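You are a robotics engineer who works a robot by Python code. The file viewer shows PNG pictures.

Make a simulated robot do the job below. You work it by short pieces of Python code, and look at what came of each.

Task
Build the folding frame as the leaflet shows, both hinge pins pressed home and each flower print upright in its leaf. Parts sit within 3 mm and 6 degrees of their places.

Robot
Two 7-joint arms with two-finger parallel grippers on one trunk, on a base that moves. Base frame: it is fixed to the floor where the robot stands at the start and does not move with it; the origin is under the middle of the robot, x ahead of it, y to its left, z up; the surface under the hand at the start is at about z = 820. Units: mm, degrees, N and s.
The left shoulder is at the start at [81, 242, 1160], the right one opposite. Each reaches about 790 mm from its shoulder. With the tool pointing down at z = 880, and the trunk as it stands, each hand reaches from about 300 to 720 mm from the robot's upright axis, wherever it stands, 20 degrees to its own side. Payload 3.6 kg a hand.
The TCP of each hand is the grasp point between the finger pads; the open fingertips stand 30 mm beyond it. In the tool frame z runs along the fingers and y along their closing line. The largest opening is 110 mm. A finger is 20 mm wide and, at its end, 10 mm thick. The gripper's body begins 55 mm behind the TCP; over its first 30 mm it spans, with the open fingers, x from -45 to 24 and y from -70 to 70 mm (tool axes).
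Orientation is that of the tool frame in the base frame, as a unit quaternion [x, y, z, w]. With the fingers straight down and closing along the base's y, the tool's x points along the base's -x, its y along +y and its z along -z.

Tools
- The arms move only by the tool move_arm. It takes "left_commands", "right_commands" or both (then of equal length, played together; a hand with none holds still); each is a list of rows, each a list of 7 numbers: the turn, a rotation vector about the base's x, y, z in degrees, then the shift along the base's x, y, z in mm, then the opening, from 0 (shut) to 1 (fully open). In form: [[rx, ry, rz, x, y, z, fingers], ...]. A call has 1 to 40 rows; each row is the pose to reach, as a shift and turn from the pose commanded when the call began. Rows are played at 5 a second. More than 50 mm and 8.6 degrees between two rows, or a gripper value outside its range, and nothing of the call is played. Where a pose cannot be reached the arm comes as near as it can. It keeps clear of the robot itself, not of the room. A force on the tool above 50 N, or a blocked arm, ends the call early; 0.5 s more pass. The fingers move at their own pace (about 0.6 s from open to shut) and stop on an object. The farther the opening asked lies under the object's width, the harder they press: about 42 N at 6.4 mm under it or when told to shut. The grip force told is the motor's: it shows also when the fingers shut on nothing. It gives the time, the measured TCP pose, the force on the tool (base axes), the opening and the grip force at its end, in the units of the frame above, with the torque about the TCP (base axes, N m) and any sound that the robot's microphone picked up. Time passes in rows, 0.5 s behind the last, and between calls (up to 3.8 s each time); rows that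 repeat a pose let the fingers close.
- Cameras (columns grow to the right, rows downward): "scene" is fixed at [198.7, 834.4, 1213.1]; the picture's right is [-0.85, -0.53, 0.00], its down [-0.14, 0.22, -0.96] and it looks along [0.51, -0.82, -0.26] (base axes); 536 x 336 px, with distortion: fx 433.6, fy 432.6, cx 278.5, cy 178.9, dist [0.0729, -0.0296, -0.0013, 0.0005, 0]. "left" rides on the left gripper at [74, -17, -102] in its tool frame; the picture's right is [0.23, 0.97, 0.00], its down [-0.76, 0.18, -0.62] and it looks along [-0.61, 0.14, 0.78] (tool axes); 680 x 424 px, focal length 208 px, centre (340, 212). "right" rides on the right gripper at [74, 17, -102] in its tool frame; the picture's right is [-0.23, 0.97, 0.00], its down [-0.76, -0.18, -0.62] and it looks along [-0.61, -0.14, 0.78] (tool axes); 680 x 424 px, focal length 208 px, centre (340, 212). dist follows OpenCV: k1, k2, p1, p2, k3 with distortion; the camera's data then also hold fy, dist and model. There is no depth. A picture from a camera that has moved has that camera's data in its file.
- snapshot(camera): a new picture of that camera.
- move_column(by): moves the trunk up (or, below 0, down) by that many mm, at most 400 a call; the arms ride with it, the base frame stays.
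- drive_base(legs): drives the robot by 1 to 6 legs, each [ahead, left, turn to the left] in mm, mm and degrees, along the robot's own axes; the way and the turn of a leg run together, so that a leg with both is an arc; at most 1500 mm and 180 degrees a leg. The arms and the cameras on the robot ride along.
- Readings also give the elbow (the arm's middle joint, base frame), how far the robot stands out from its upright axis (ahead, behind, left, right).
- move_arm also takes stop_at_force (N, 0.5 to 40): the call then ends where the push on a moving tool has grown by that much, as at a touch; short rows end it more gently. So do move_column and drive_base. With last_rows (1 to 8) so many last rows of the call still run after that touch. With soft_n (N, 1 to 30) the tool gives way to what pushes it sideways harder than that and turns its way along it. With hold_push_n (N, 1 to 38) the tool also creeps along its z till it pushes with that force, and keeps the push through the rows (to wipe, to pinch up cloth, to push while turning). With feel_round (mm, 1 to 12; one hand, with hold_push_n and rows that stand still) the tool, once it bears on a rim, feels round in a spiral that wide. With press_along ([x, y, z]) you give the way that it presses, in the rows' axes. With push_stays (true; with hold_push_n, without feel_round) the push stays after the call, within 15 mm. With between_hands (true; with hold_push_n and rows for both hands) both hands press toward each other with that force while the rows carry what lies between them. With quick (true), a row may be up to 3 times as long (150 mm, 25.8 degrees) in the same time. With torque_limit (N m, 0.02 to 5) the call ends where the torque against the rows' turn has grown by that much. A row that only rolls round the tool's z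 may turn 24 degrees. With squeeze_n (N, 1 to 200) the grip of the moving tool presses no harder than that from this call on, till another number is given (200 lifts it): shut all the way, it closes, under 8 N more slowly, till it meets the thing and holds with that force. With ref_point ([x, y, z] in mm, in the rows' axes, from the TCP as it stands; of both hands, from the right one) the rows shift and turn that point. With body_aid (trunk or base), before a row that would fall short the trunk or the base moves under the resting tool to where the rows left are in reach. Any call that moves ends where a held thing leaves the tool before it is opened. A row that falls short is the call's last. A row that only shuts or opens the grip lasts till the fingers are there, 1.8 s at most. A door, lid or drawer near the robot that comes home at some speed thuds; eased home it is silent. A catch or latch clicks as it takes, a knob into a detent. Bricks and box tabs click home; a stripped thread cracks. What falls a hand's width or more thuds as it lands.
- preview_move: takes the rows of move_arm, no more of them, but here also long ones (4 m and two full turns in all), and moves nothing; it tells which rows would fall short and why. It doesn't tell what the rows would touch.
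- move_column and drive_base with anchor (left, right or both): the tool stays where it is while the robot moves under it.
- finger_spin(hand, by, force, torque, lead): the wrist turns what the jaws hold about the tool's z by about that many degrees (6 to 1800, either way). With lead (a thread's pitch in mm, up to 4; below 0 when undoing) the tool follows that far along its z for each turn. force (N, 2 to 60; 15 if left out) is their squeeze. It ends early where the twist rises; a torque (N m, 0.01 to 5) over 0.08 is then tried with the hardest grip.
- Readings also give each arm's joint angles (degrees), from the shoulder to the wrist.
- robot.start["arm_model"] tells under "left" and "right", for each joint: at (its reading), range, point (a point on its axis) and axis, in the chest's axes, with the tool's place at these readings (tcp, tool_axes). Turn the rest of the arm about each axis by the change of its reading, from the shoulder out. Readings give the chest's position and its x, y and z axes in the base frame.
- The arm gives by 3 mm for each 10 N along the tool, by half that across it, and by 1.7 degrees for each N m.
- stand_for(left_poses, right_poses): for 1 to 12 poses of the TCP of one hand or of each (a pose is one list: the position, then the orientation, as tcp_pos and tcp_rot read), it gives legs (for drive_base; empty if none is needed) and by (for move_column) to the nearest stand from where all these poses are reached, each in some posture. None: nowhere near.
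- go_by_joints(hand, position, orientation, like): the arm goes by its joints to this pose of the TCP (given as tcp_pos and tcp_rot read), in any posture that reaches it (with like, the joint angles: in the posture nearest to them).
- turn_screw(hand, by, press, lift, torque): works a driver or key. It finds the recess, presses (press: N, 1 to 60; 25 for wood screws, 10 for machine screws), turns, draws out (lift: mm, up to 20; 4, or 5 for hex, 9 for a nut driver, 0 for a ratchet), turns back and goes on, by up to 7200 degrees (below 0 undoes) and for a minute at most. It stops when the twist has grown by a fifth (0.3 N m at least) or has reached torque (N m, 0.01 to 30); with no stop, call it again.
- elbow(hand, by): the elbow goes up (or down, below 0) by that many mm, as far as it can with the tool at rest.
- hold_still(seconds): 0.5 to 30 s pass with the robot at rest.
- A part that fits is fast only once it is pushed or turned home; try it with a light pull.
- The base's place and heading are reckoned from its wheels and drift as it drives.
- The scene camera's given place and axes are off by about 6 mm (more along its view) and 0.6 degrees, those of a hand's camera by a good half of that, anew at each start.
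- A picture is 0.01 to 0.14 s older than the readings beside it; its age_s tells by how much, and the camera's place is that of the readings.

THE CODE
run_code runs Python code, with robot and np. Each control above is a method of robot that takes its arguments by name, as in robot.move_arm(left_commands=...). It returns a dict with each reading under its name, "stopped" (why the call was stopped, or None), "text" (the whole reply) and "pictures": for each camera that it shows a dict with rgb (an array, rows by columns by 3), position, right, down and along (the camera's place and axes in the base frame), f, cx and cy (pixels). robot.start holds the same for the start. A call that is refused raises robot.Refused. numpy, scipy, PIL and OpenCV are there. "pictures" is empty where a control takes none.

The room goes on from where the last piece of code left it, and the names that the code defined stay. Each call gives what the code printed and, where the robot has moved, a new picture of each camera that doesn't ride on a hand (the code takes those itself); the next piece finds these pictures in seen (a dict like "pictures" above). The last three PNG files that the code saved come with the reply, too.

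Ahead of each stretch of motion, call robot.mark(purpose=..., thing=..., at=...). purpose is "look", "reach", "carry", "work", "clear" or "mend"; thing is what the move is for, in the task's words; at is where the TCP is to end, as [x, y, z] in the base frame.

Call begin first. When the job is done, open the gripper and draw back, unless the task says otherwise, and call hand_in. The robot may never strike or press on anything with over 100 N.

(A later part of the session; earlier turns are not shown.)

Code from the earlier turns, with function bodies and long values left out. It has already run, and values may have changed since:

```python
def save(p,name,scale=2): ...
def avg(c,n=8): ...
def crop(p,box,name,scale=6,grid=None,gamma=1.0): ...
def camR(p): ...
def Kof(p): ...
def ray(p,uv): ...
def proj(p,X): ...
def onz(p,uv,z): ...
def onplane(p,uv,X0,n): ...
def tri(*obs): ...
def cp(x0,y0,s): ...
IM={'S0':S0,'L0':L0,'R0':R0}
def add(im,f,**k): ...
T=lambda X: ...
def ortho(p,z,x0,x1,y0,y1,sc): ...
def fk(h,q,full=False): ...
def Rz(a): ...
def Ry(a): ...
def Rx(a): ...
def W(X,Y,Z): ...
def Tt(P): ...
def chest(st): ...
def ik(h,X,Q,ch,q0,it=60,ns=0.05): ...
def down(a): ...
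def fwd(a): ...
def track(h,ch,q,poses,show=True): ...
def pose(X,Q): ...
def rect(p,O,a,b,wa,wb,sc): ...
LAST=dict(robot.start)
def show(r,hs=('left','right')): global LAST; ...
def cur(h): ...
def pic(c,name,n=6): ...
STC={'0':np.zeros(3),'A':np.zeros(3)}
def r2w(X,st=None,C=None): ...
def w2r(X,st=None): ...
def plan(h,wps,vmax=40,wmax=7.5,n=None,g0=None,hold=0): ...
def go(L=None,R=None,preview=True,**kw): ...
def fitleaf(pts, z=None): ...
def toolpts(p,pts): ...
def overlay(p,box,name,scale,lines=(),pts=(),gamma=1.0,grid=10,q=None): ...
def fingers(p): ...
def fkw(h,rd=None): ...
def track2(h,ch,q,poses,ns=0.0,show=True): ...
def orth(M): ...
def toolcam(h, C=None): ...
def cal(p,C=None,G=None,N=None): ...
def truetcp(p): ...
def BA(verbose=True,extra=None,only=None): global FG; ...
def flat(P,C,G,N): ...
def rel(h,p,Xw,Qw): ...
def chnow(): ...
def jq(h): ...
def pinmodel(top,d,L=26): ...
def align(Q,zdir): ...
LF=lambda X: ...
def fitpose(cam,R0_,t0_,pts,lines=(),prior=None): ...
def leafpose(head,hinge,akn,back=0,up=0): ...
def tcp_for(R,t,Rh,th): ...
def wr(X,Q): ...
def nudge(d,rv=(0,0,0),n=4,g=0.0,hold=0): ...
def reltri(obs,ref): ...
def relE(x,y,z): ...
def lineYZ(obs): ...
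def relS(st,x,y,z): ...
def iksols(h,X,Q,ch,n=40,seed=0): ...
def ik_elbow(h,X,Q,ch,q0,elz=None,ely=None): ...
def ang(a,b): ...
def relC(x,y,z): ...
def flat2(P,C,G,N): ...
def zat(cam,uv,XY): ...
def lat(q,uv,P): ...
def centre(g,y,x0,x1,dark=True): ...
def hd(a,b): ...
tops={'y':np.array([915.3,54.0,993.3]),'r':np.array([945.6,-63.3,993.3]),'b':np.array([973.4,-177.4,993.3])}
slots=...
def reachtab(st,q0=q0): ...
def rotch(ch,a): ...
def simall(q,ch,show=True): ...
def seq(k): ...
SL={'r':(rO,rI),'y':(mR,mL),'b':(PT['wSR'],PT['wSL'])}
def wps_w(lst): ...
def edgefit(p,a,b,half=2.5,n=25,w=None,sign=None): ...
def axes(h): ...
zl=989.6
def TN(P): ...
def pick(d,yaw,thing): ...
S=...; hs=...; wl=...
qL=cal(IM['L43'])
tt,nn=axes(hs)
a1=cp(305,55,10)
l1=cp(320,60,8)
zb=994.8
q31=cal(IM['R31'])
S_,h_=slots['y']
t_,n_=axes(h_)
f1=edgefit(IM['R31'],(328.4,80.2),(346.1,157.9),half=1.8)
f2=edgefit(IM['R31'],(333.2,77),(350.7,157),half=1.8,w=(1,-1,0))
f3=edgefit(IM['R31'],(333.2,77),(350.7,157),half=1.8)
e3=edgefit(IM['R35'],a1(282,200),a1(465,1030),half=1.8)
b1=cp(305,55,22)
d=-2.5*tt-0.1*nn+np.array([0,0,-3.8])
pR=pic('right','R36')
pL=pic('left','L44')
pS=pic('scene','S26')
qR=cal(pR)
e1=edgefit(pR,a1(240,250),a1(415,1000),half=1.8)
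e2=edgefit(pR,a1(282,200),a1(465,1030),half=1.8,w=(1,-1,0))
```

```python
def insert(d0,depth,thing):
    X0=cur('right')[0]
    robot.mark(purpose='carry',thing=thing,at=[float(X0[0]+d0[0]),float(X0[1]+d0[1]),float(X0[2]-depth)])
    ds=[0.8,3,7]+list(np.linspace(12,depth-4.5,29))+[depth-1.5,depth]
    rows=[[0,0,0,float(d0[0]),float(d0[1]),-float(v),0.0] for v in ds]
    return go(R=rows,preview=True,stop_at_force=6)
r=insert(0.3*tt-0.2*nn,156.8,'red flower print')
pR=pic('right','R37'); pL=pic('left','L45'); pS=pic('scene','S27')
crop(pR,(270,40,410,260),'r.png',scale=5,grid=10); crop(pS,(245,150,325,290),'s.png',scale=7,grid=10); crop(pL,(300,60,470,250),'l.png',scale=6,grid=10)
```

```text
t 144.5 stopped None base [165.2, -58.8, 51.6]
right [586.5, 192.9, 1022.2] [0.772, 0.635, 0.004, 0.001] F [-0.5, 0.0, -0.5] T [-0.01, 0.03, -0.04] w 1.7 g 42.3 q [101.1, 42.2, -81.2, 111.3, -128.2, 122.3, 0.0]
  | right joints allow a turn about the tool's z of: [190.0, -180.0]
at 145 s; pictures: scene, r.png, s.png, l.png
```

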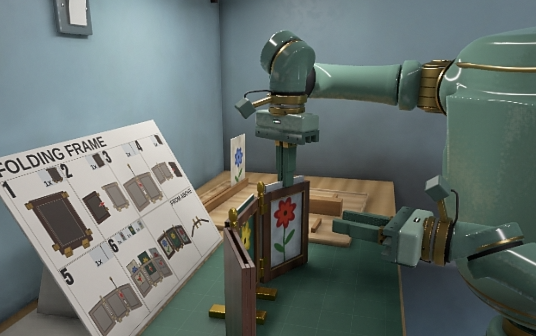

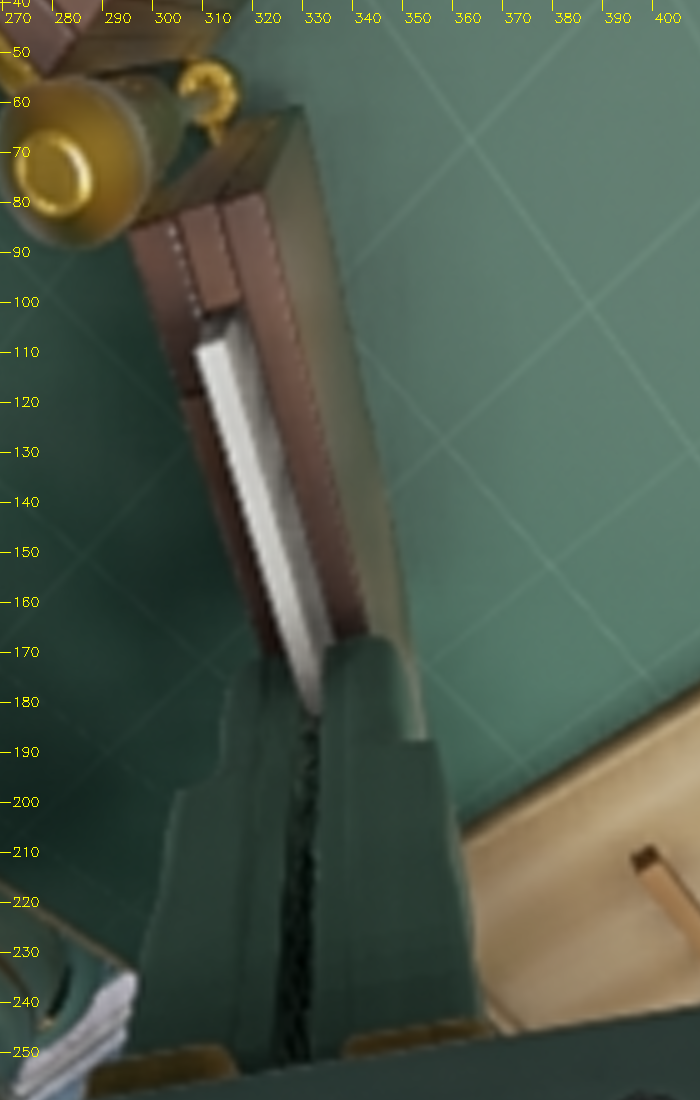

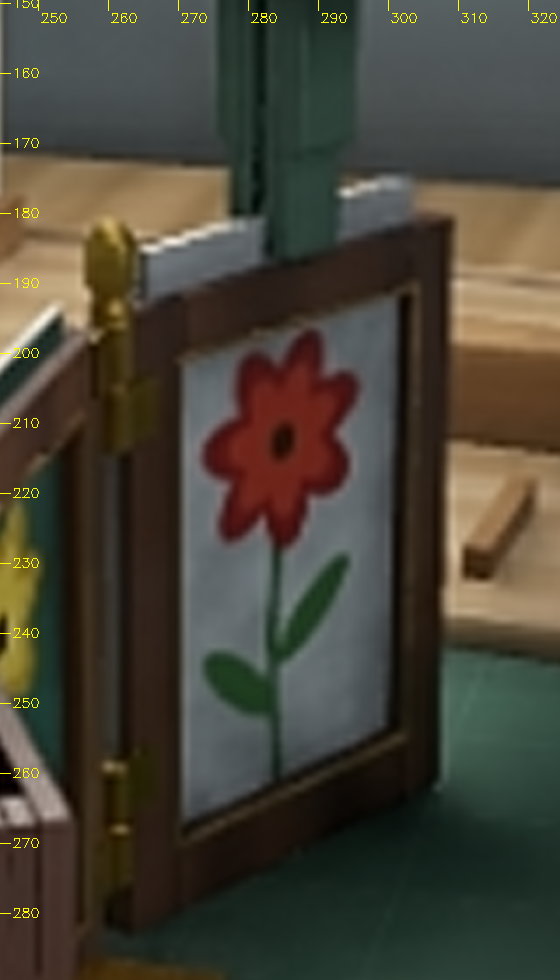

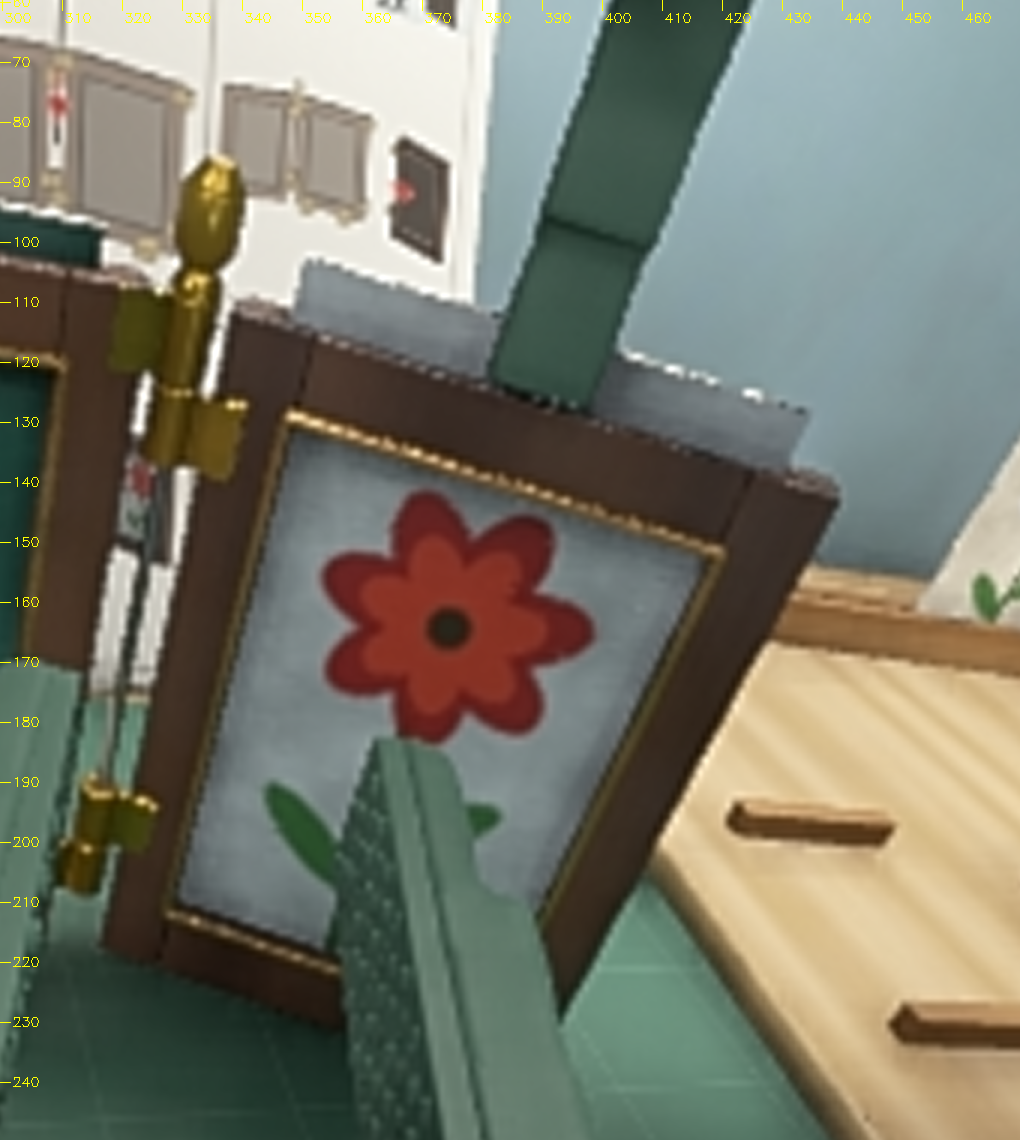

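```python
bL=np.array([965.8,-128.3,993.3]); tb,nb=axes(104.35); tops['b']=bL-51.1*tb; print(tops['b'])
X0,Q0=cur('right'); chF=chnow(); Bf=np.array([165.2,-58.8,0])
def rotch2(ch,a): return (Bf+Rz(a)@(ch[0]-Bf), Rz(a)@ch[1])
Sb,hb=slots['b']
def simblue(q,A2,show=True):
    pre=Bf+Rz(-A2)@(np.r_[Sb[:2],1215]-Bf)
    ps=[(X0+[0,0,40],Q0),(W(665,-80,1075),down(85)),(W(810,-400,1070),down(101)),(tops['b']+[0,0,53],down(104.3)),(tops['b']+[0,0,20],down(104.3)),(tops['b']+[0,0,68],down(104.3)),(W(820,-400,1122),down(105)),(W(745,-170,1190),down(110)),(W(700,0,1222),down(hb-A2-2)),(pre,down(hb-A2))]
    q=track2('right',chF,q,ps,show=show)
    q=track2('right',rotch2(chF,A2),q,[(np.r_[Sb[:2],1215],down(hb)),(np.r_[Sb[:2],1180],down(hb)),(np.r_[Sb[:2],1022],down(hb)),(np.r_[Sb[:2],1090],down(hb))],show=show)
    return q
simblue(jq('right'),20)
```

```text
[ 978.46 -177.81  993.3 ]
right [ 617.   -7. 1062.] q [ 106.   41.  -81.  109. -126.  126.   -3.] err 0.0 0.0 worst 0.0 elbow [ 646. -289. 1192.]
right [ 665.  -80. 1075.] q [ 111.   54.  -84.  109. -124.  127.  -22.] err 0.0 0.0 worst 0.0 elbow [ 632. -360. 1201.]
right [ 810. -400. 1070.] q [ 125.   84.  -99.   78. -141.  135. -106.] err 0.0 0.0 worst 0.0 elbow [ 549. -497. 1180.]
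right [ 868. -485. 1046.] q [ 120.   74. -102.   43. -135.  123. -128.] err 0.0 0.0 worst 0.0 elbow [ 584. -458. 1191.]
right [ 868. -485. 1013.] q [ 114.   76. -100.   45. -129.  117. -123.] err 0.0 0.0 worst 0.0 elbow [ 581. -463. 1178.]
right [ 868. -485. 1061.] q [ 122.   73. -102.   41. -137.  126. -130.] err 0.0 0.0 worst 0.0 elbow [ 585. -454. 1198.]
right [ 820. -400. 1122.] q [ 136.   78. -104.   70. -149.  146. -121.] err 0.0 0.0 worst 0.0 elbow [ 563. -480. 1206.]
right [ 745. -170. 1190.] q [ 130.   58.  -91.   87. -140.  154.  -92.] err 0.0 0.0 worst 0.0 elbow [ 609. -391. 1252.]
right [ 700.    0. 1222.] q [ 126.   31.  -84.   72. -138.  153.  -83.] err 0.0 0.0 worst 0.0 elbow [ 621. -247. 1284.]
right [ 715.   72. 1215.] q [ 124.   16.  -86.   51. -139.  149.  -89.] err 0.0 0.0 worst 0.0 elbow [ 602. -167. 1287.]
right [ 618.  258. 1215.] q [ 124.   16.  -86.   51. -139.  149.  -89.] err 0.0 0.0 worst 0.0 elbow [ 594.   -5. 1287.]
right [ 618.  258. 1180.] q [ 119.   19.  -82.   58. -140.  145.  -83.] err 0.0 0.0 worst 0.0 elbow [ 611.  -10. 1261.]
right [ 618.  258. 1022.] q [  96.   25.  -73.   74. -145.  130.  -66.] err 0.0 0.0 worst 0.0 elbow [ 641.  -23. 1148.]
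right [ 618.  258. 1090.] q [ 106.   24.  -76.   70. -143.  137.  -72.] err 0.0 0.0 worst 0.0 elbow [ 636.  -18. 1194.]
at 145 s; pictures: none, as the robot has not moved
```

```python
A2=20
pre=Bf+Rz(-A2)@(np.r_[Sb[:2],1210]-Bf)
ps=[(X0+[0,0,40],Q0),(W(690,-50,1075),down(85)),(W(830,-300,1070),down(99)),(tops['b']+[0,0,53],down(104.3)),(tops['b']+[0,0,20],down(104.3)),(tops['b']+[0,0,68],down(104.3)),(W(862,-400,1120),down(105)),(W(825,-200,1185),down(110)),(W(765,-20,1210),down(hb-A2-2)),(pre,down(hb-A2))]
q=track2('right',chF,jq('right'),ps)
robot.mark(purpose='clear',thing='red flower print',at=[float(X0[0]),float(X0[1]),float(X0[2]+40)])
g=26/110
rows=[[0,0,0,0,0,0,g],[0,0,0,0,0,0,g],[0,0,0,0,0,6,g],[0,0,0,0,0,22,g],[0,0,0,1,-1,40,g]]
r=go(R=rows,preview=False)
Xp,Qp=wr(tops['b']+np.array([0,0,53]),down(104.5))
wl=wps_w([(W(690,-50,1075),down(85),None),(W(830,-300,1070),down(99),None)])+[(Xp,Qp,None)]
rows=plan('right',wl,vmax=42)
robot.mark(purpose='reach',thing='blue flower print',at=[float(Xp[0]),float(Xp[1]),1013.0])
r=go(R=rows)
pR=pic('right','R38'); pL=pic('left','L46'); pS=pic('scene','S28')
crop(pR,(290,55,390,240),'r.png',scale=6,grid=10); crop(pS,(205,100,325,290),'s.png',scale=6,grid=10); crop(pL,(160,30,470,250),'l.png',scale=4,grid=20)
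```

```text
right [ 617.   -7. 1062.] q [ 106.   41.  -81.  109. -126.  126.   -3.] err 0.0 0.0 worst 0.0 elbow [ 646. -289. 1192.]
right [ 690.  -50. 1075.] q [ 111.   48.  -86.  100. -125.  126.  -25.] err 0.0 0.0 worst 0.0 elbow [ 639. -329. 1205.]
right [ 830. -300. 1070.] q [ 122.   72. -101.   77. -131.  127.  -88.] err 0.0 0.0 worst 0.0 elbow [ 589. -448. 1200.]
right [ 868. -485. 1046.] q [ 123.   74. -107.   43. -132.  122. -127.] err 0.0 0.0 worst 0.0 elbow [ 583. -458. 1195.]
right [ 868. -485. 1013.] q [ 117.   76. -105.   45. -127.  115. -122.] err 0.0 0.0 worst 0.0 elbow [ 580. -463. 1182.]
right [ 868. -485. 1061.] q [ 125.   73. -107.   41. -134.  125. -129.] err 0.0 0.0 worst 0.0 elbow [ 585. -454. 1201.]
right [ 862. -400. 1120.] q [ 133.   69. -109.   53. -140.  136. -123.] err 0.0 0.0 worst 0.0 elbow [ 588. -441. 1226.]
right [ 825. -200. 1185.] q [ 132.   53. -102.   64. -136.  144. -104.] err 0.0 0.0 worst 0.0 elbow [ 613. -365. 1266.]
right [ 765.  -20. 1210.] q [ 127.   30.  -93.   58. -132.  145.  -92.] err 0.0 0.0 worst 0.0 elbow [ 619. -243. 1288.]
right [ 715.   72. 1210.] q [ 125.   16.  -89.   52. -132.  144.  -86.] err 0.0 0.0 worst 0.0 elbow [ 602. -171. 1290.]
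t 146.5 stopped None base [165.2, -58.8, 51.6]
right [587.9, 190.2, 1061.9] [0.773, 0.635, 0.003, 0.002] F [-0.2, -0.1, -0.6] T [-0.01, -0.01, 0.01] w 25.8 g 0.1 q [106.7, 41.7, -80.7, 109.6, -125.5, 126.5, -2.9]
  | right joints allow a turn about the tool's z of: [200.0, -170.0]
t 150.7 stopped None base [165.2, -58.8, 51.6]
right [974.1, -178.7, 1045.0] [0.615, 0.788, -0.002, -0.001] F [-0.4, 0.1, -0.4] T [-0.01, 0.0, 0.0] w 25.8 g 0.1 q [124.2, 75.3, -107.1, 45.6, -132.9, 122.9, -125.8]
  | right joints allow a turn about the tool's z of: [310.0, -50.0]
at 151 s; pictures: scene, r.png, s.png, l.png
```

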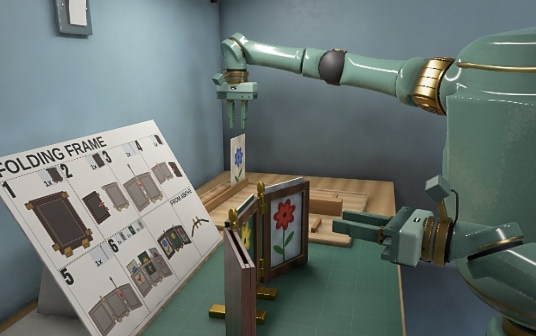

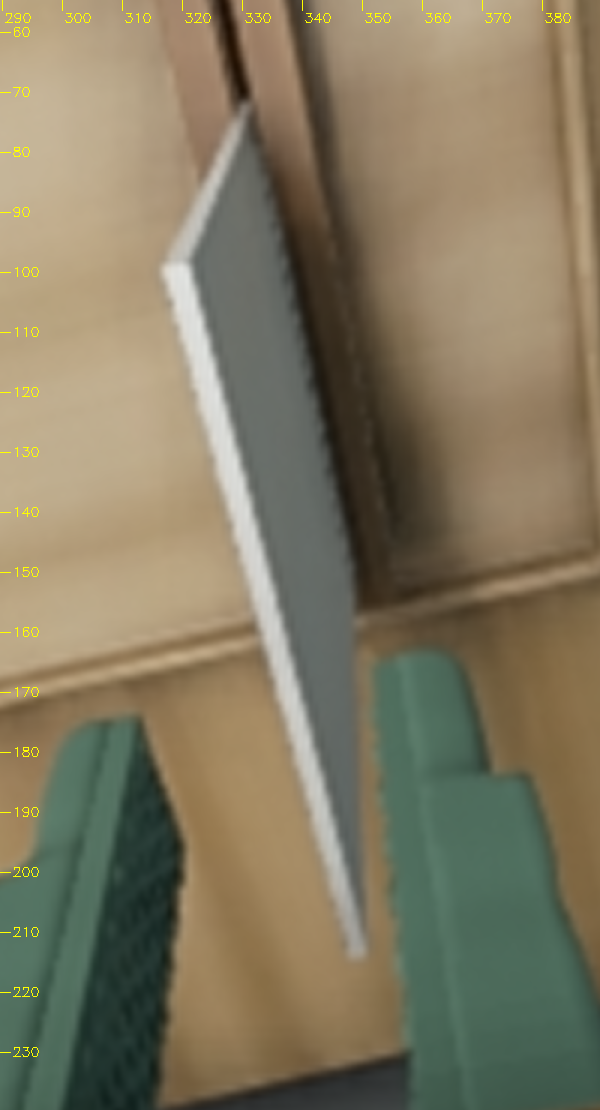

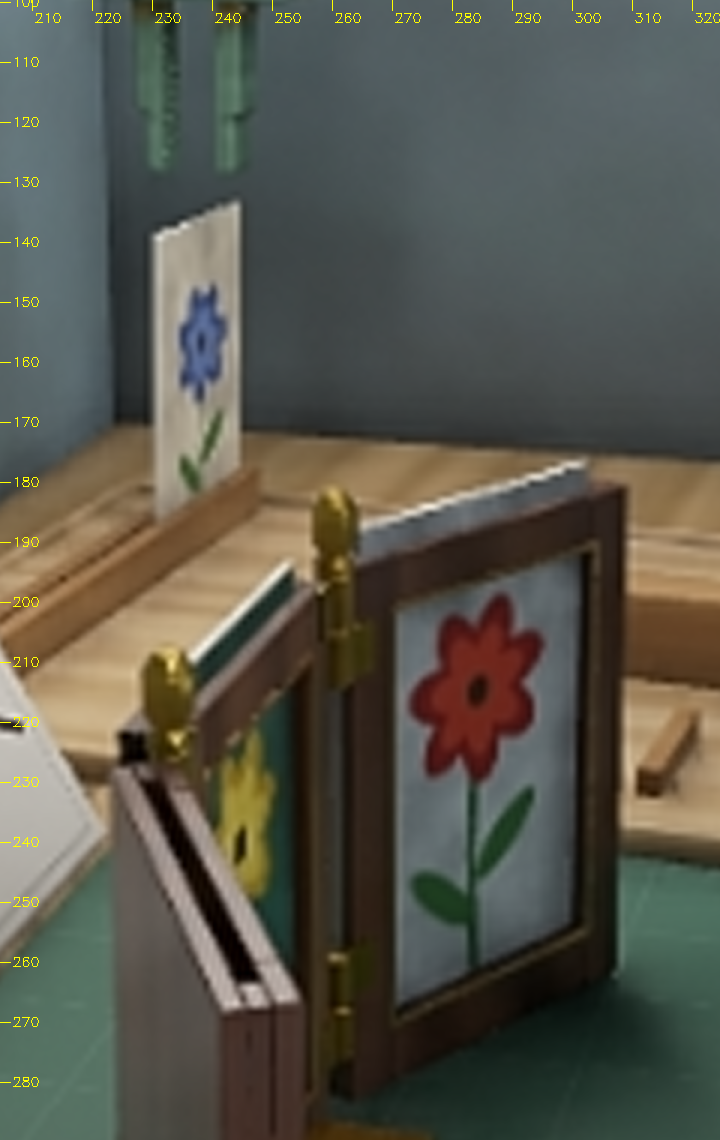

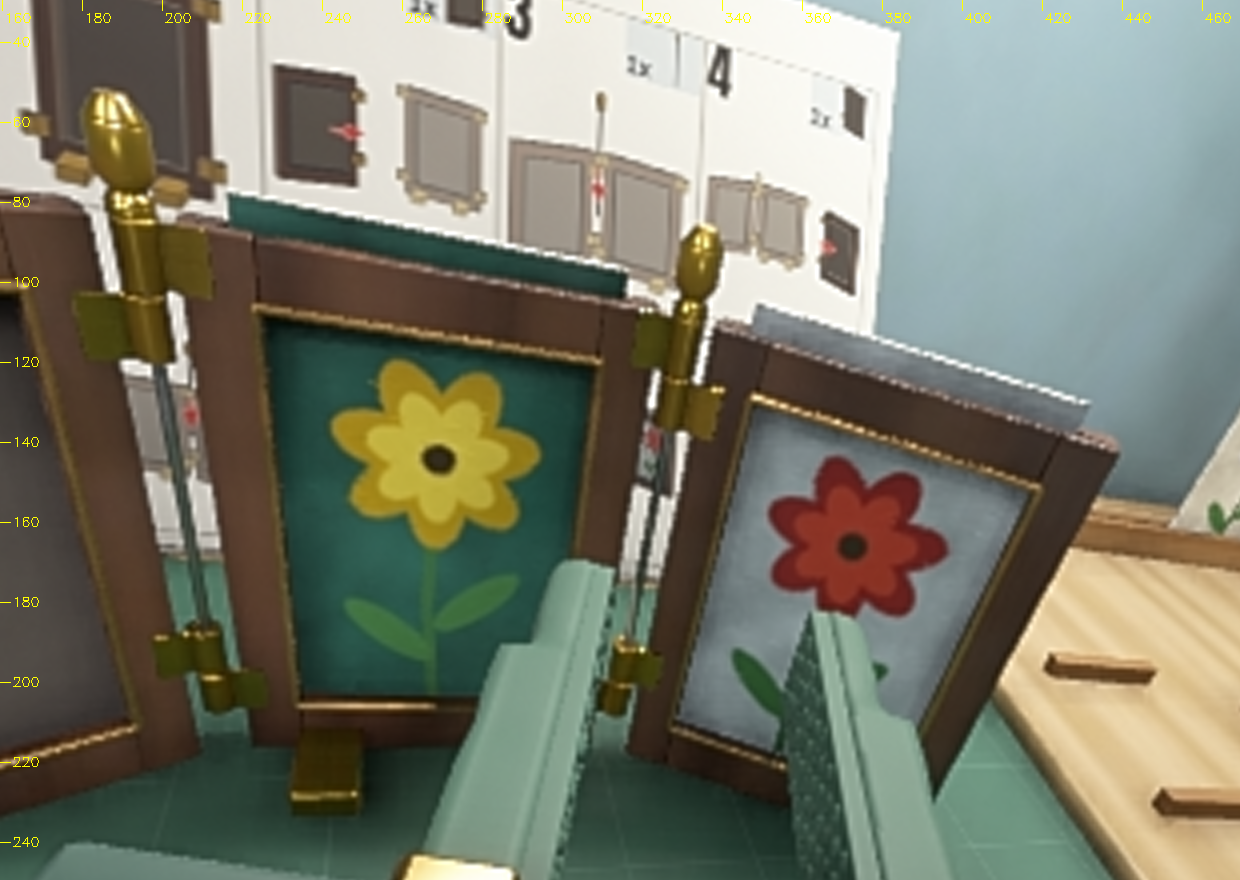

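```python
qR=cal(IM['R38']); a2=cp(290,55,6); Xt,Qt=truetcp(IM['R38']); print(Xt,r2w(cur('right')[0]))
for z in (992.5,993.3):
    A_,B_=onz(qR,a2(175,263),z),onz(qR,a2(358,957),z)
    print(z,Qt.T@(A_-Xt),Qt.T@(B_-Xt),np.linalg.norm(A_-B_),hd(B_,A_),(A_+B_)/2)
print(Qt.T@(onz(qR,a2(248,100),830)-Xt), np.degrees(np.arctan2(Qt[1,0],Qt[0,0])))
qS=cal(IM['S28']); s2=cp(205,100,6)
print(onz(qS,s2(249,984),989.6),onz(qS,s2(155,778),989.6),SL['b'])
crop(IM['S28'],(218,215,262,280),'s.png',scale=15,grid=5,gamma=0.7)
```

```text
[ 977.26 -177.37 1046.96] [ 977.78 -178.73 1045.  ]
992.5 [49.62  0.58 54.47] [-52.39   0.56  54.44] 102.01358901228491 104.23049096495501 [ 977.92 -178.61  992.5 ]
993.3 [49.75  0.68 53.67] [-51.73   0.66  53.64] 101.48416908608601 104.23049096495492 [ 977.92 -178.21  993.3 ]
[ 50.03   4.67 216.95] 104.24108657627305
[461.89 479.79 989.6 ] [540.44 408.36 989.6 ] (array([540.76, 410.13, 989.62]), array([462.55, 479.64, 989.65]))
at 151 s; pictures: s.png
```

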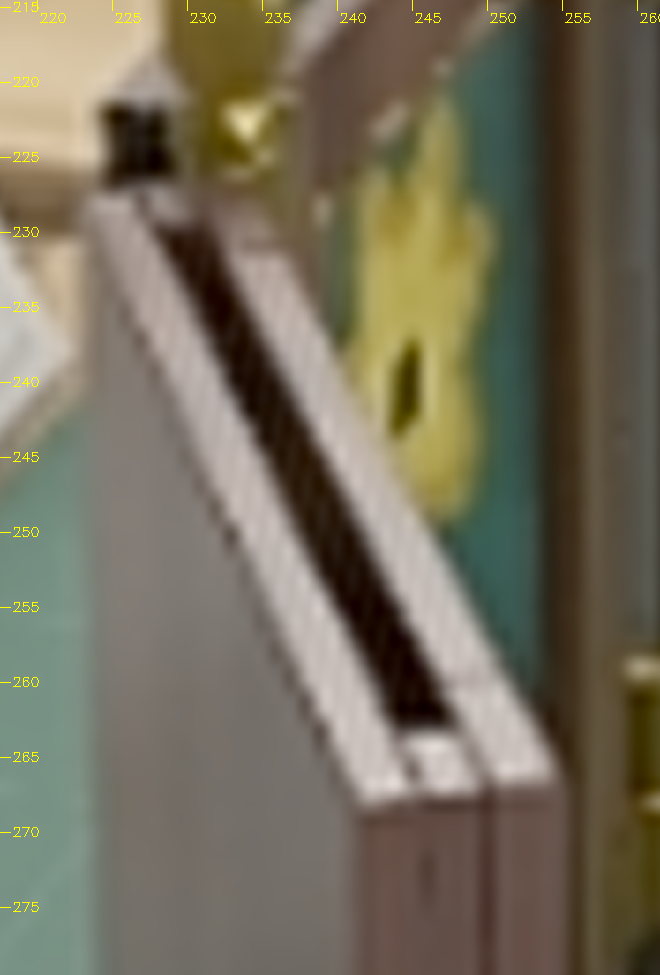

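```python
r=pick(Qt@np.array([-1.2,2.4,33.8]),0.0,'blue flower print')
pR=pic('right','R39')
w=r['right_gripper_width']; F=np.linalg.norm(r['right_force'])
Sb=np.array([501.2,444.3,989.6]); hb=137.9; slots['b']=(Sb,hb)
if 1.0<w<3.5 and F<5:
    X0,Q0=cur('right')
    Br=np.array([*LAST['robot x, y, heading'][:2],0]) if 'robot x, y, heading' in LAST else Bf
    Xf,Qf=wr(np.r_[Sb[:2],1207],down(hb))
    preX=Br+Rz(-A2)@(Xf-Br); preQ=Rz(-A2)@Qf
    wl=[(X0+[0,0,25],Q0,None),(X0+[0,0,48],Q0,None)]+wps_w([(W(858,-410,1118),down(105),None),(W(822,-205,1185),down(110),None),(W(765,-20,1207),down(hb-A2-2),None)])+[(preX,preQ,None)]
    rows=plan('right',wl,vmax=38)
    robot.mark(purpose='carry',thing='blue flower print',at=[float(Xf[0]),float(Xf[1]),1021.0])
    r=go(R=rows)
    print(preX)
    pR=pic('right','R40'); pS=pic('scene','S29')
    save(pR,'r.png'); save(pS,'s.png')
```

```text
t 153.0 stopped None base [165.2, -58.8, 51.6]
right [977.5, -178.6, 1012.8] [0.615, 0.789, 0.001, 0.001] F [-1.0, -0.5, 1.3] T [-0.07, 0.04, -0.05] w 1.5 g 42.4 q [117.5, 76.3, -105.0, 46.2, -127.0, 115.7, -121.7]
  | right joints allow a turn about the tool's z of: [300.0, -50.0]
t 158.5 stopped None base [165.2, -58.8, 51.6]
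right [654.1, 303.2, 1206.9] [0.519, 0.855, -0.003, -0.002] F [-0.2, 0.4, -1.0] T [0.02, 0.0, -0.03] w 1.5 g 41.6 q [126.8, 15.6, -93.7, 50.6, -125.7, 140.4, -83.0]
  | right joints allow a turn about the tool's z of: [270.0, -90.0]
[ 653.13  301.44 1207.  ]
at 159 s; pictures: scene, r.png, s.png
```

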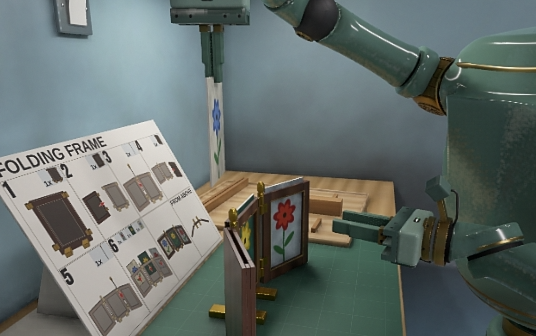

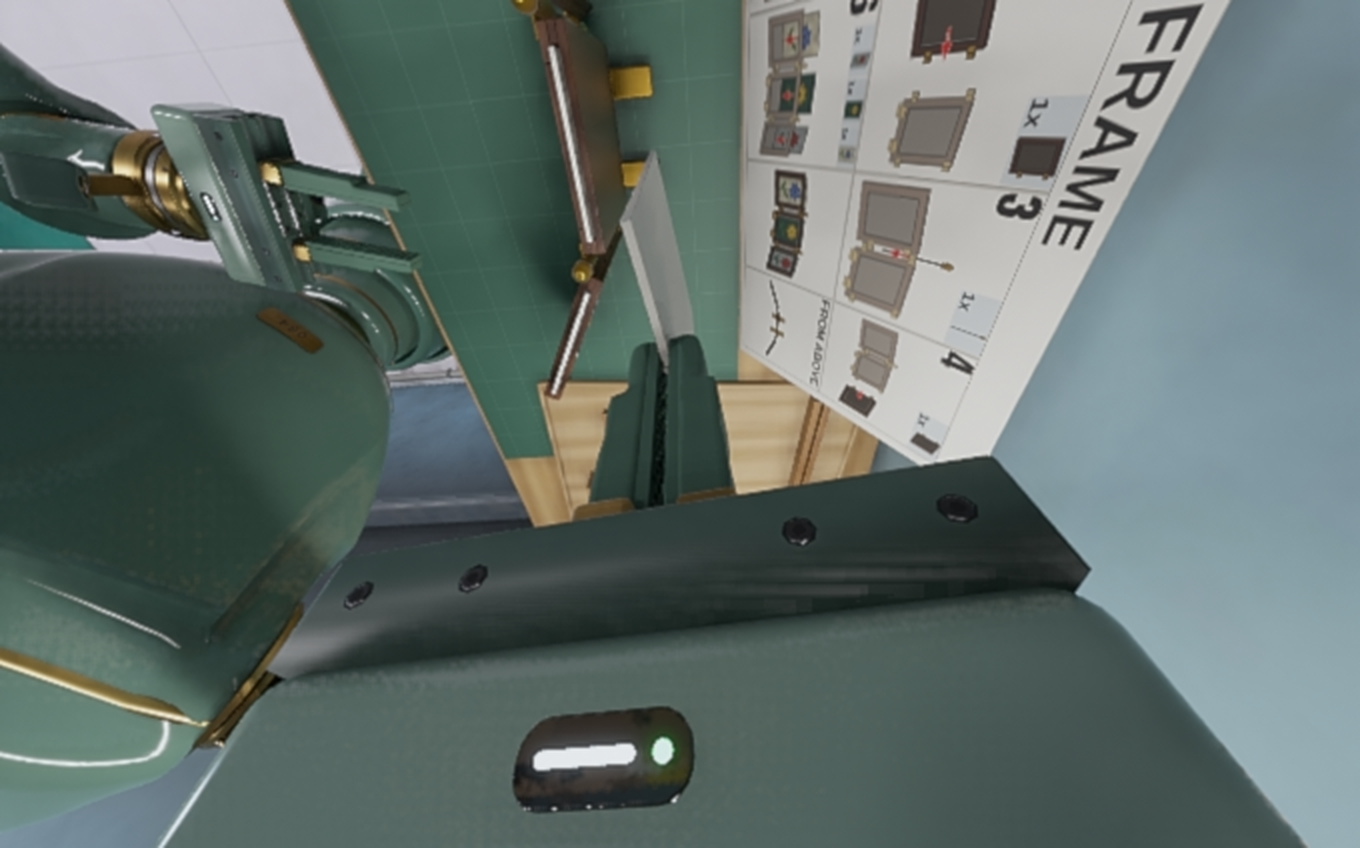

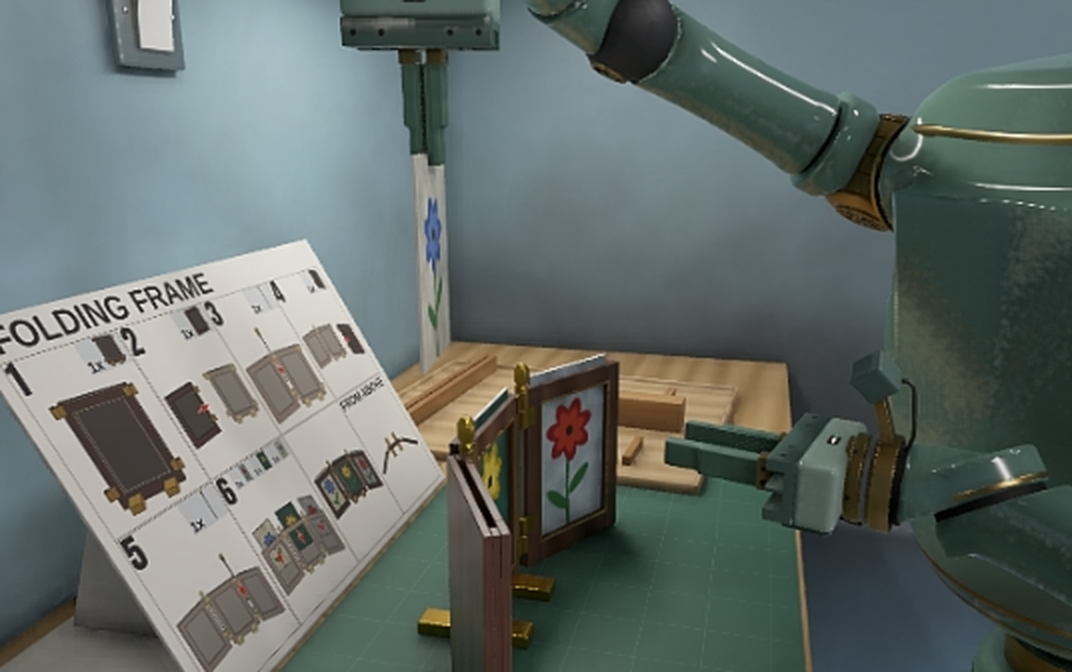

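```python
qS=cal(IM['S29']); Xt,Qt=truetcp(IM['R40'])
crop(IM['S29'],(200,165,240,200),'s2.png',scale=16,grid=5)
print([proj(qS,Xt+Qt@np.array([x,0,187.0])) for x in (51,-51)])
robot.mark(purpose='carry',thing='blue flower print',at=[float(Xf[0]),float(Xf[1]),1021.0])
r=robot.drive_base(legs=[[0,0,20]]); show(r)
STAND='G'; STC['G']=STC['F'].copy()
pR=pic('right','R41'); pL=pic('left','L47'); pS=pic('scene','S30')
crop(pR,(295,45,375,175),'r.png',scale=9,grid=5,gamma=0.7); crop(pS,(205,180,285,280),'s.png',scale=10,grid=10); save(pL,'l.png')
```

```text
[array([[209.48, 186.38]]), array([[222.57, 170.52]])]
t 160.1 stopped None base [163.6, -62.3, 71.9]
left [306.7, 314.2, 966.8] [0.691, 0.142, 0.694, -0.144] F [0.2, 0.1, -0.2] T [0.0, -0.02, -0.04] w 34.4 g 0.1 q [67.9, 37.3, -103.3, 132.6, -29.2, -61.0, -67.0]
right [497.7, 449.7, 1207.9] [0.359, 0.933, -0.003, -0.002] F [0.6, -0.3, -0.3] T [0.0, 0.0, 0.01] w 1.5 g 41.4 q [126.8, 15.6, -93.7, 50.6, -125.6, 140.5, -83.0]
at 160 s; pictures: scene, r.png, s.png, l.png
```

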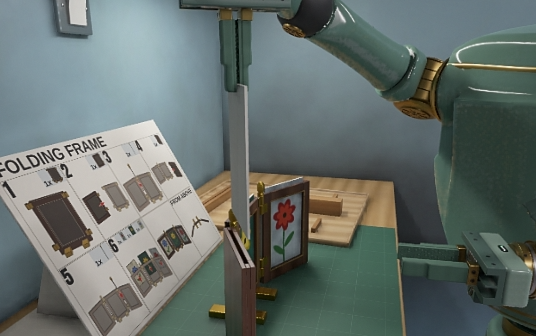

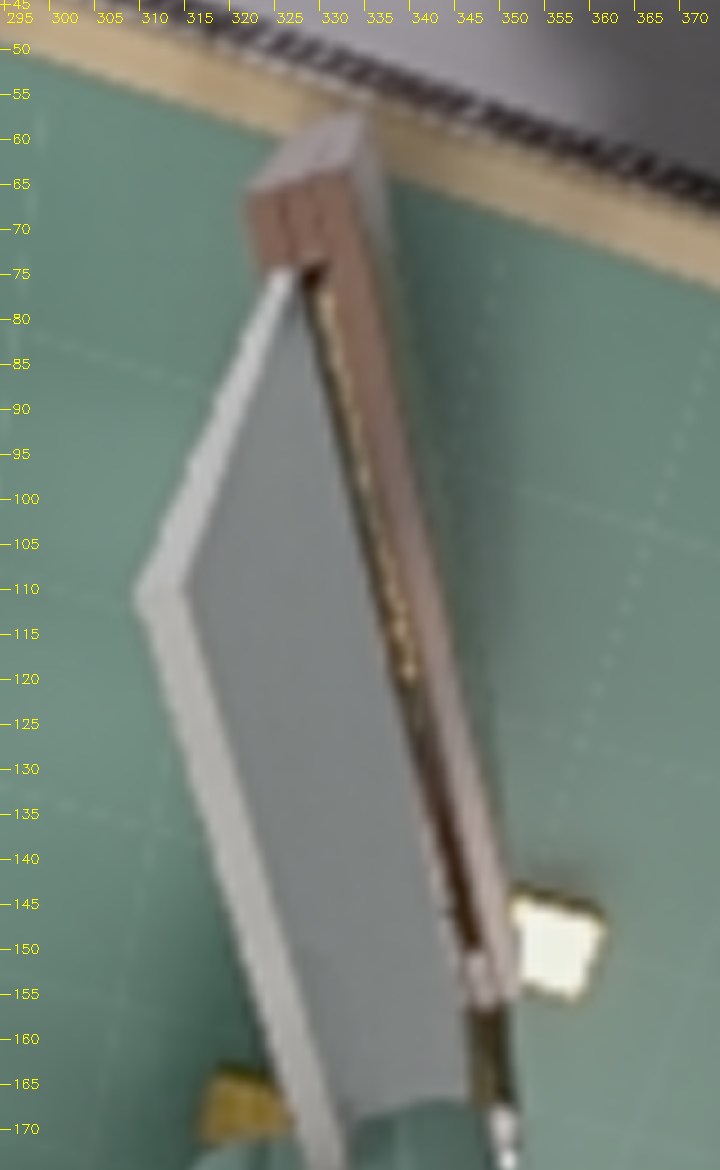

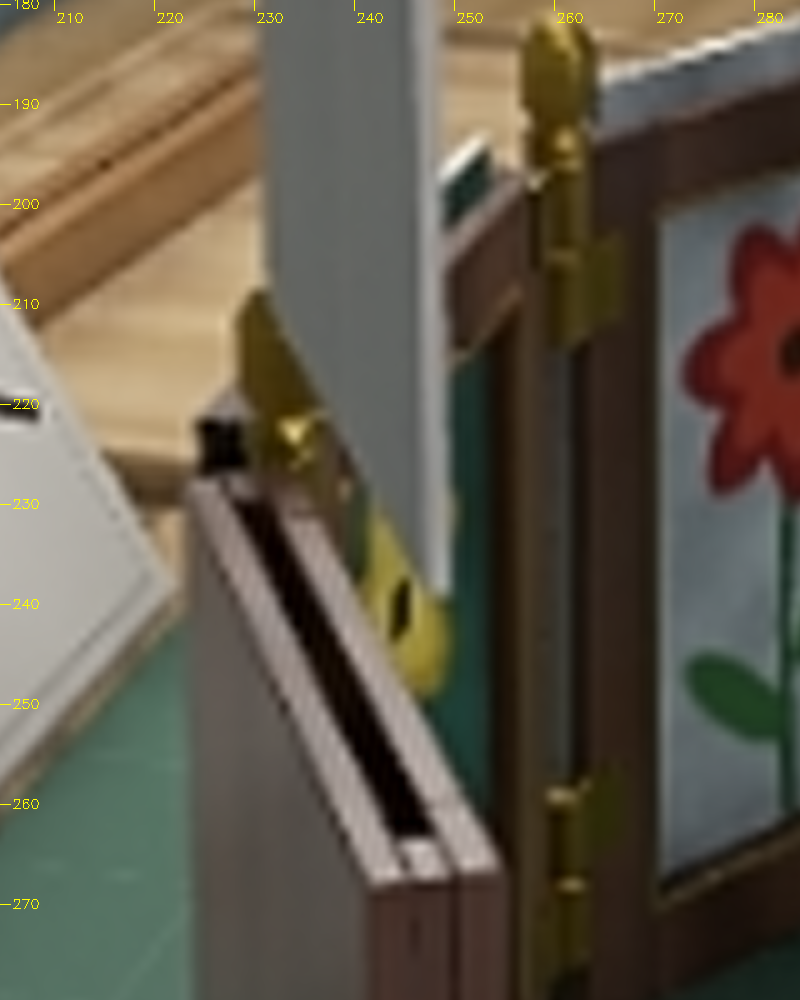

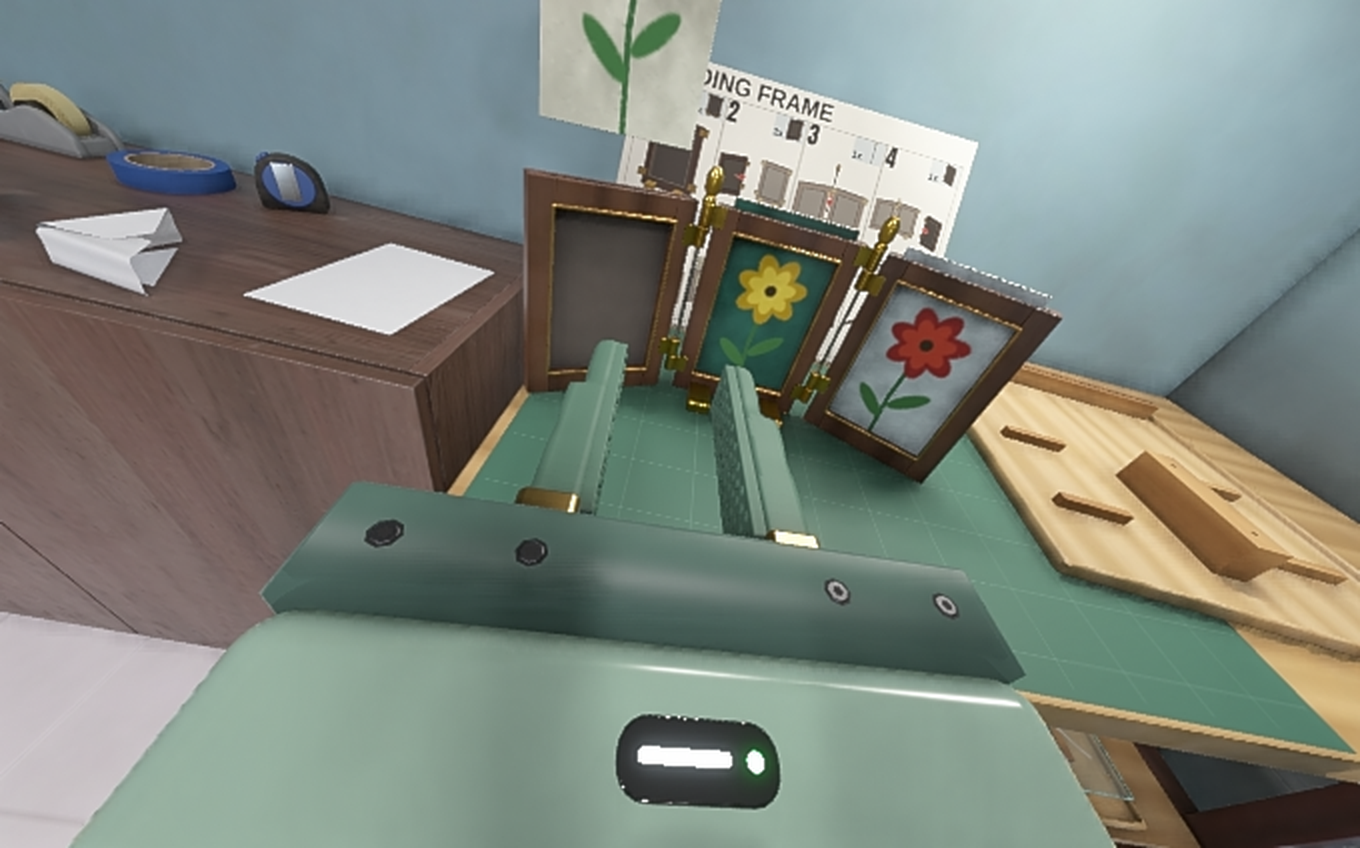

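```python
S,hs=slots['b']; tt,nn=axes(hs)
qR=cal(IM['R41']); qL=cal(IM['L47']); qS=cal(IM['S30']); a1=cp(295,45,9); s1=cp(205,180,10)
Xt,Qt=truetcp(IM['R41']); print(Xt,TN(Xt),np.degrees(np.arctan2(Qt[1,0],Qt[0,0])))
zb=Xt[2]-187.0; print(zb)
print('R slot ends',[TN(onz(qR,a1(*u),zl)) for u in [(327,262),(480,950)]],'leaf corners',[TN(onz(qR,a1(*u),zl)) for u in [(245,195),(348,168),(520,1003)]])
print('R slot lines',[TN(onz(qR,a1(*u),zl)) for u in [(287,222),(318,215)]])
print('R print near',[TN(onz(qR,a1(*u),zb)) for u in [(272,274),(298,268)]])
e1=edgefit(IM['R41'],a1(312,330),a1(410,760),half=1.2); print(e1,TN(onz(qR,e1[0],zb)),TN(onz(qR,e1[1],zb)))
e2=edgefit(IM['R41'],a1(372,280),a1(512,950),half=1.8,w=(1,-1,0)); print(e2,TN(onz(qR,e2[0],zl)),TN(onz(qR,e2[1],zl)))
print('S slot',[TN(onz(qS,s1(*u),zl)) for u in [(414,840),(256,502)]],'print',[TN(onz(qS,s1(*u),zb)) for u in [(440,598),(268,290)]])
crop(IM['L47'],(255,40,375,115),'l.png',scale=10,grid=10); crop(IM['R41'],(305,55,345,95),'r.png',scale=22,grid=5,gamma=0.7)
```

```text
[ 496.18  447.94 1208.23] [ 6.16 -0.66] 138.11491661883332
1021.225103183069
R slot ends [array([54.15,  1.62]), array([-50.2 ,   2.72])] leaf corners [array([64.28, -7.61]), array([64.06,  7.17]), array([-61.48,   7.78])]
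R slot lines [array([59.96, -2.7 ]), array([59.78,  1.76])]
R print near [array([57.02, -3.87]), array([56.9 , -0.44])]
(array([328.73,  81.34]), array([340.23, 128.97]), np.float64(0.0848661009969573)) [49.96 -1.01] [-6.19  0.15]
(array([336.  ,  75.64]), array([352.38, 149.92]), np.float64(0.0880970578489799)) [50.63  7.52] [-51.47   9.73]
S slot [array([52.84,  0.11]), array([-51.52,   0.29])] print [array([58.93, -1.96]), array([-47.06,  -1.28])]
at 160 s; pictures: l.png, r.png
```

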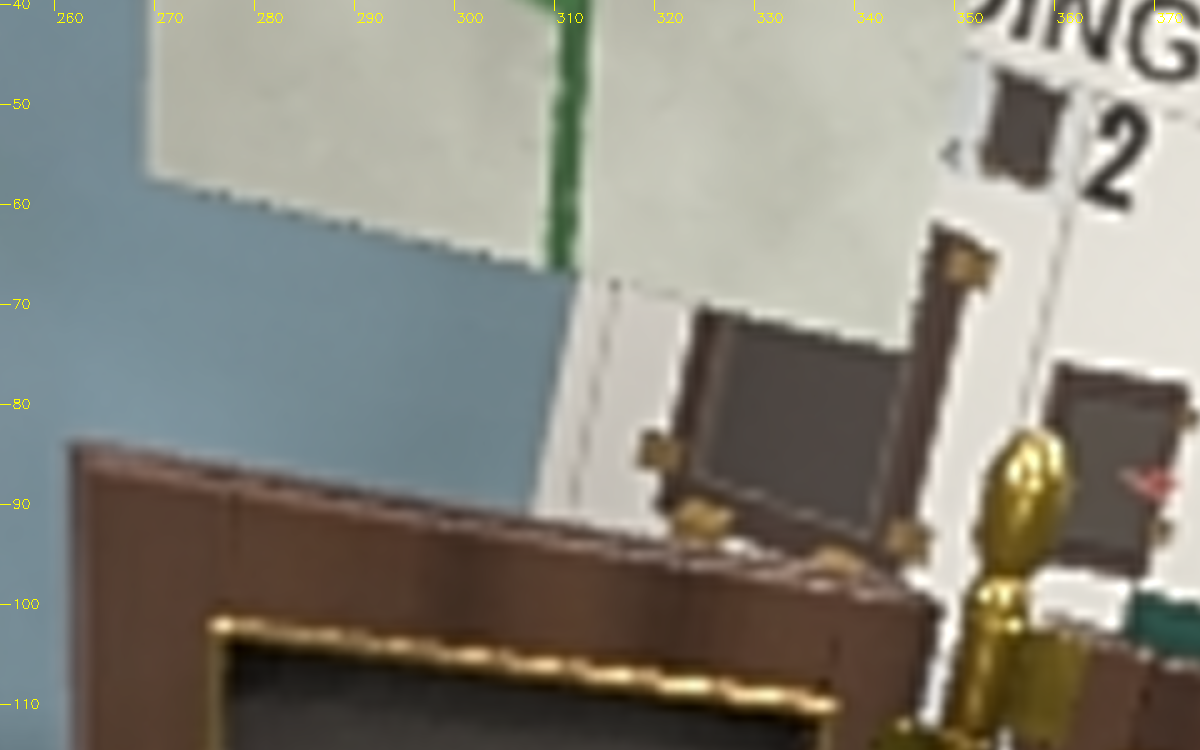

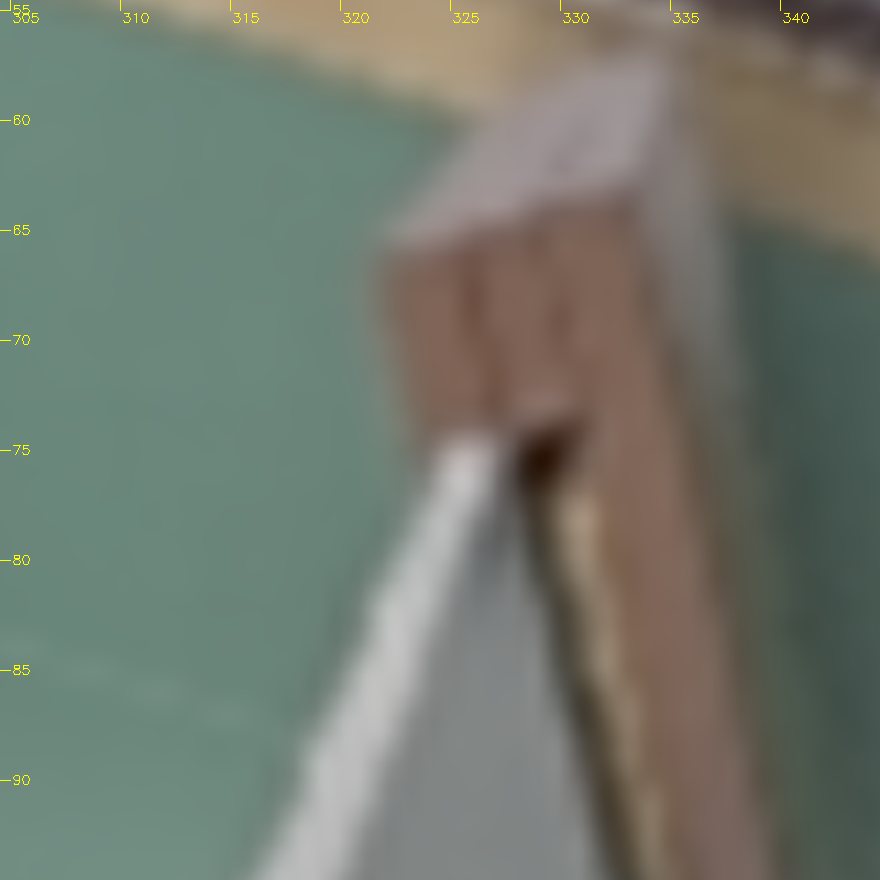

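```python
l1=cp(255,40,10)
pr=[onplane(qL,l1(*u),S-3.6*nn,nn) for u in [(146,178),(912,354)]]; tr_=[onplane(qL,l1(*u),S-8*nn,nn) for u in [(210,626),(836,706),(72,447),(936,605)]]
print([(TN(P),P[2].round(1)) for P in pr],[(TN(P),P[2].round(1)) for P in tr_])
dt=(TN(tr_[0])[0]+TN(tr_[1])[0])/2-(TN(pr[0])[0]+TN(pr[1])[0])/2; print(dt)
dt=float(np.clip((dt-3.4)/2,-4.5,-2.8))
d=dt*tt+2.0*nn+np.array([0,0,-27.5])
r=go(R=nudge(d,rv=(0,0,0.25),n=4),preview=False)
pR=pic('right','R42'); pL=pic('left','L48'); pS=pic('scene','S31')
crop(pR,(305,55,345,95),'r.png',scale=22,grid=5,gamma=0.7); crop(pS,(218,205,262,280),'s.png',scale=14,grid=5,gamma=0.7); crop(pL,(255,40,375,115),'l.png',scale=10,grid=10)
```

```text
[(array([56.56, -3.6 ]), np.float64(1021.2)), (array([-46.78,  -3.6 ]), np.float64(1021.6))] [(array([48.26, -8.  ]), np.float64(974.6)), (array([-44.17,  -8.  ]), np.float64(975.9)), (array([65.49, -8.  ]), np.float64(992.7)), (array([-57.06,  -8.  ]), np.float64(991.8))]
-2.8450000000000024
t 161.2 stopped None base [163.6, -62.3, 71.9]
right [500.3, 447.1, 1180.3] [0.359, 0.933, -0.004, -0.001] F [-0.4, -0.5, 0.5] T [-0.01, -0.03, 0.02] w 1.5 g 41.8 q [123.3, 18.7, -91.4, 56.6, -125.8, 136.9, -77.7]
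  | right joints allow a turn about the tool's z of: [270.0, -100.0]
at 161 s; pictures: scene, r.png, s.png, l.png
```

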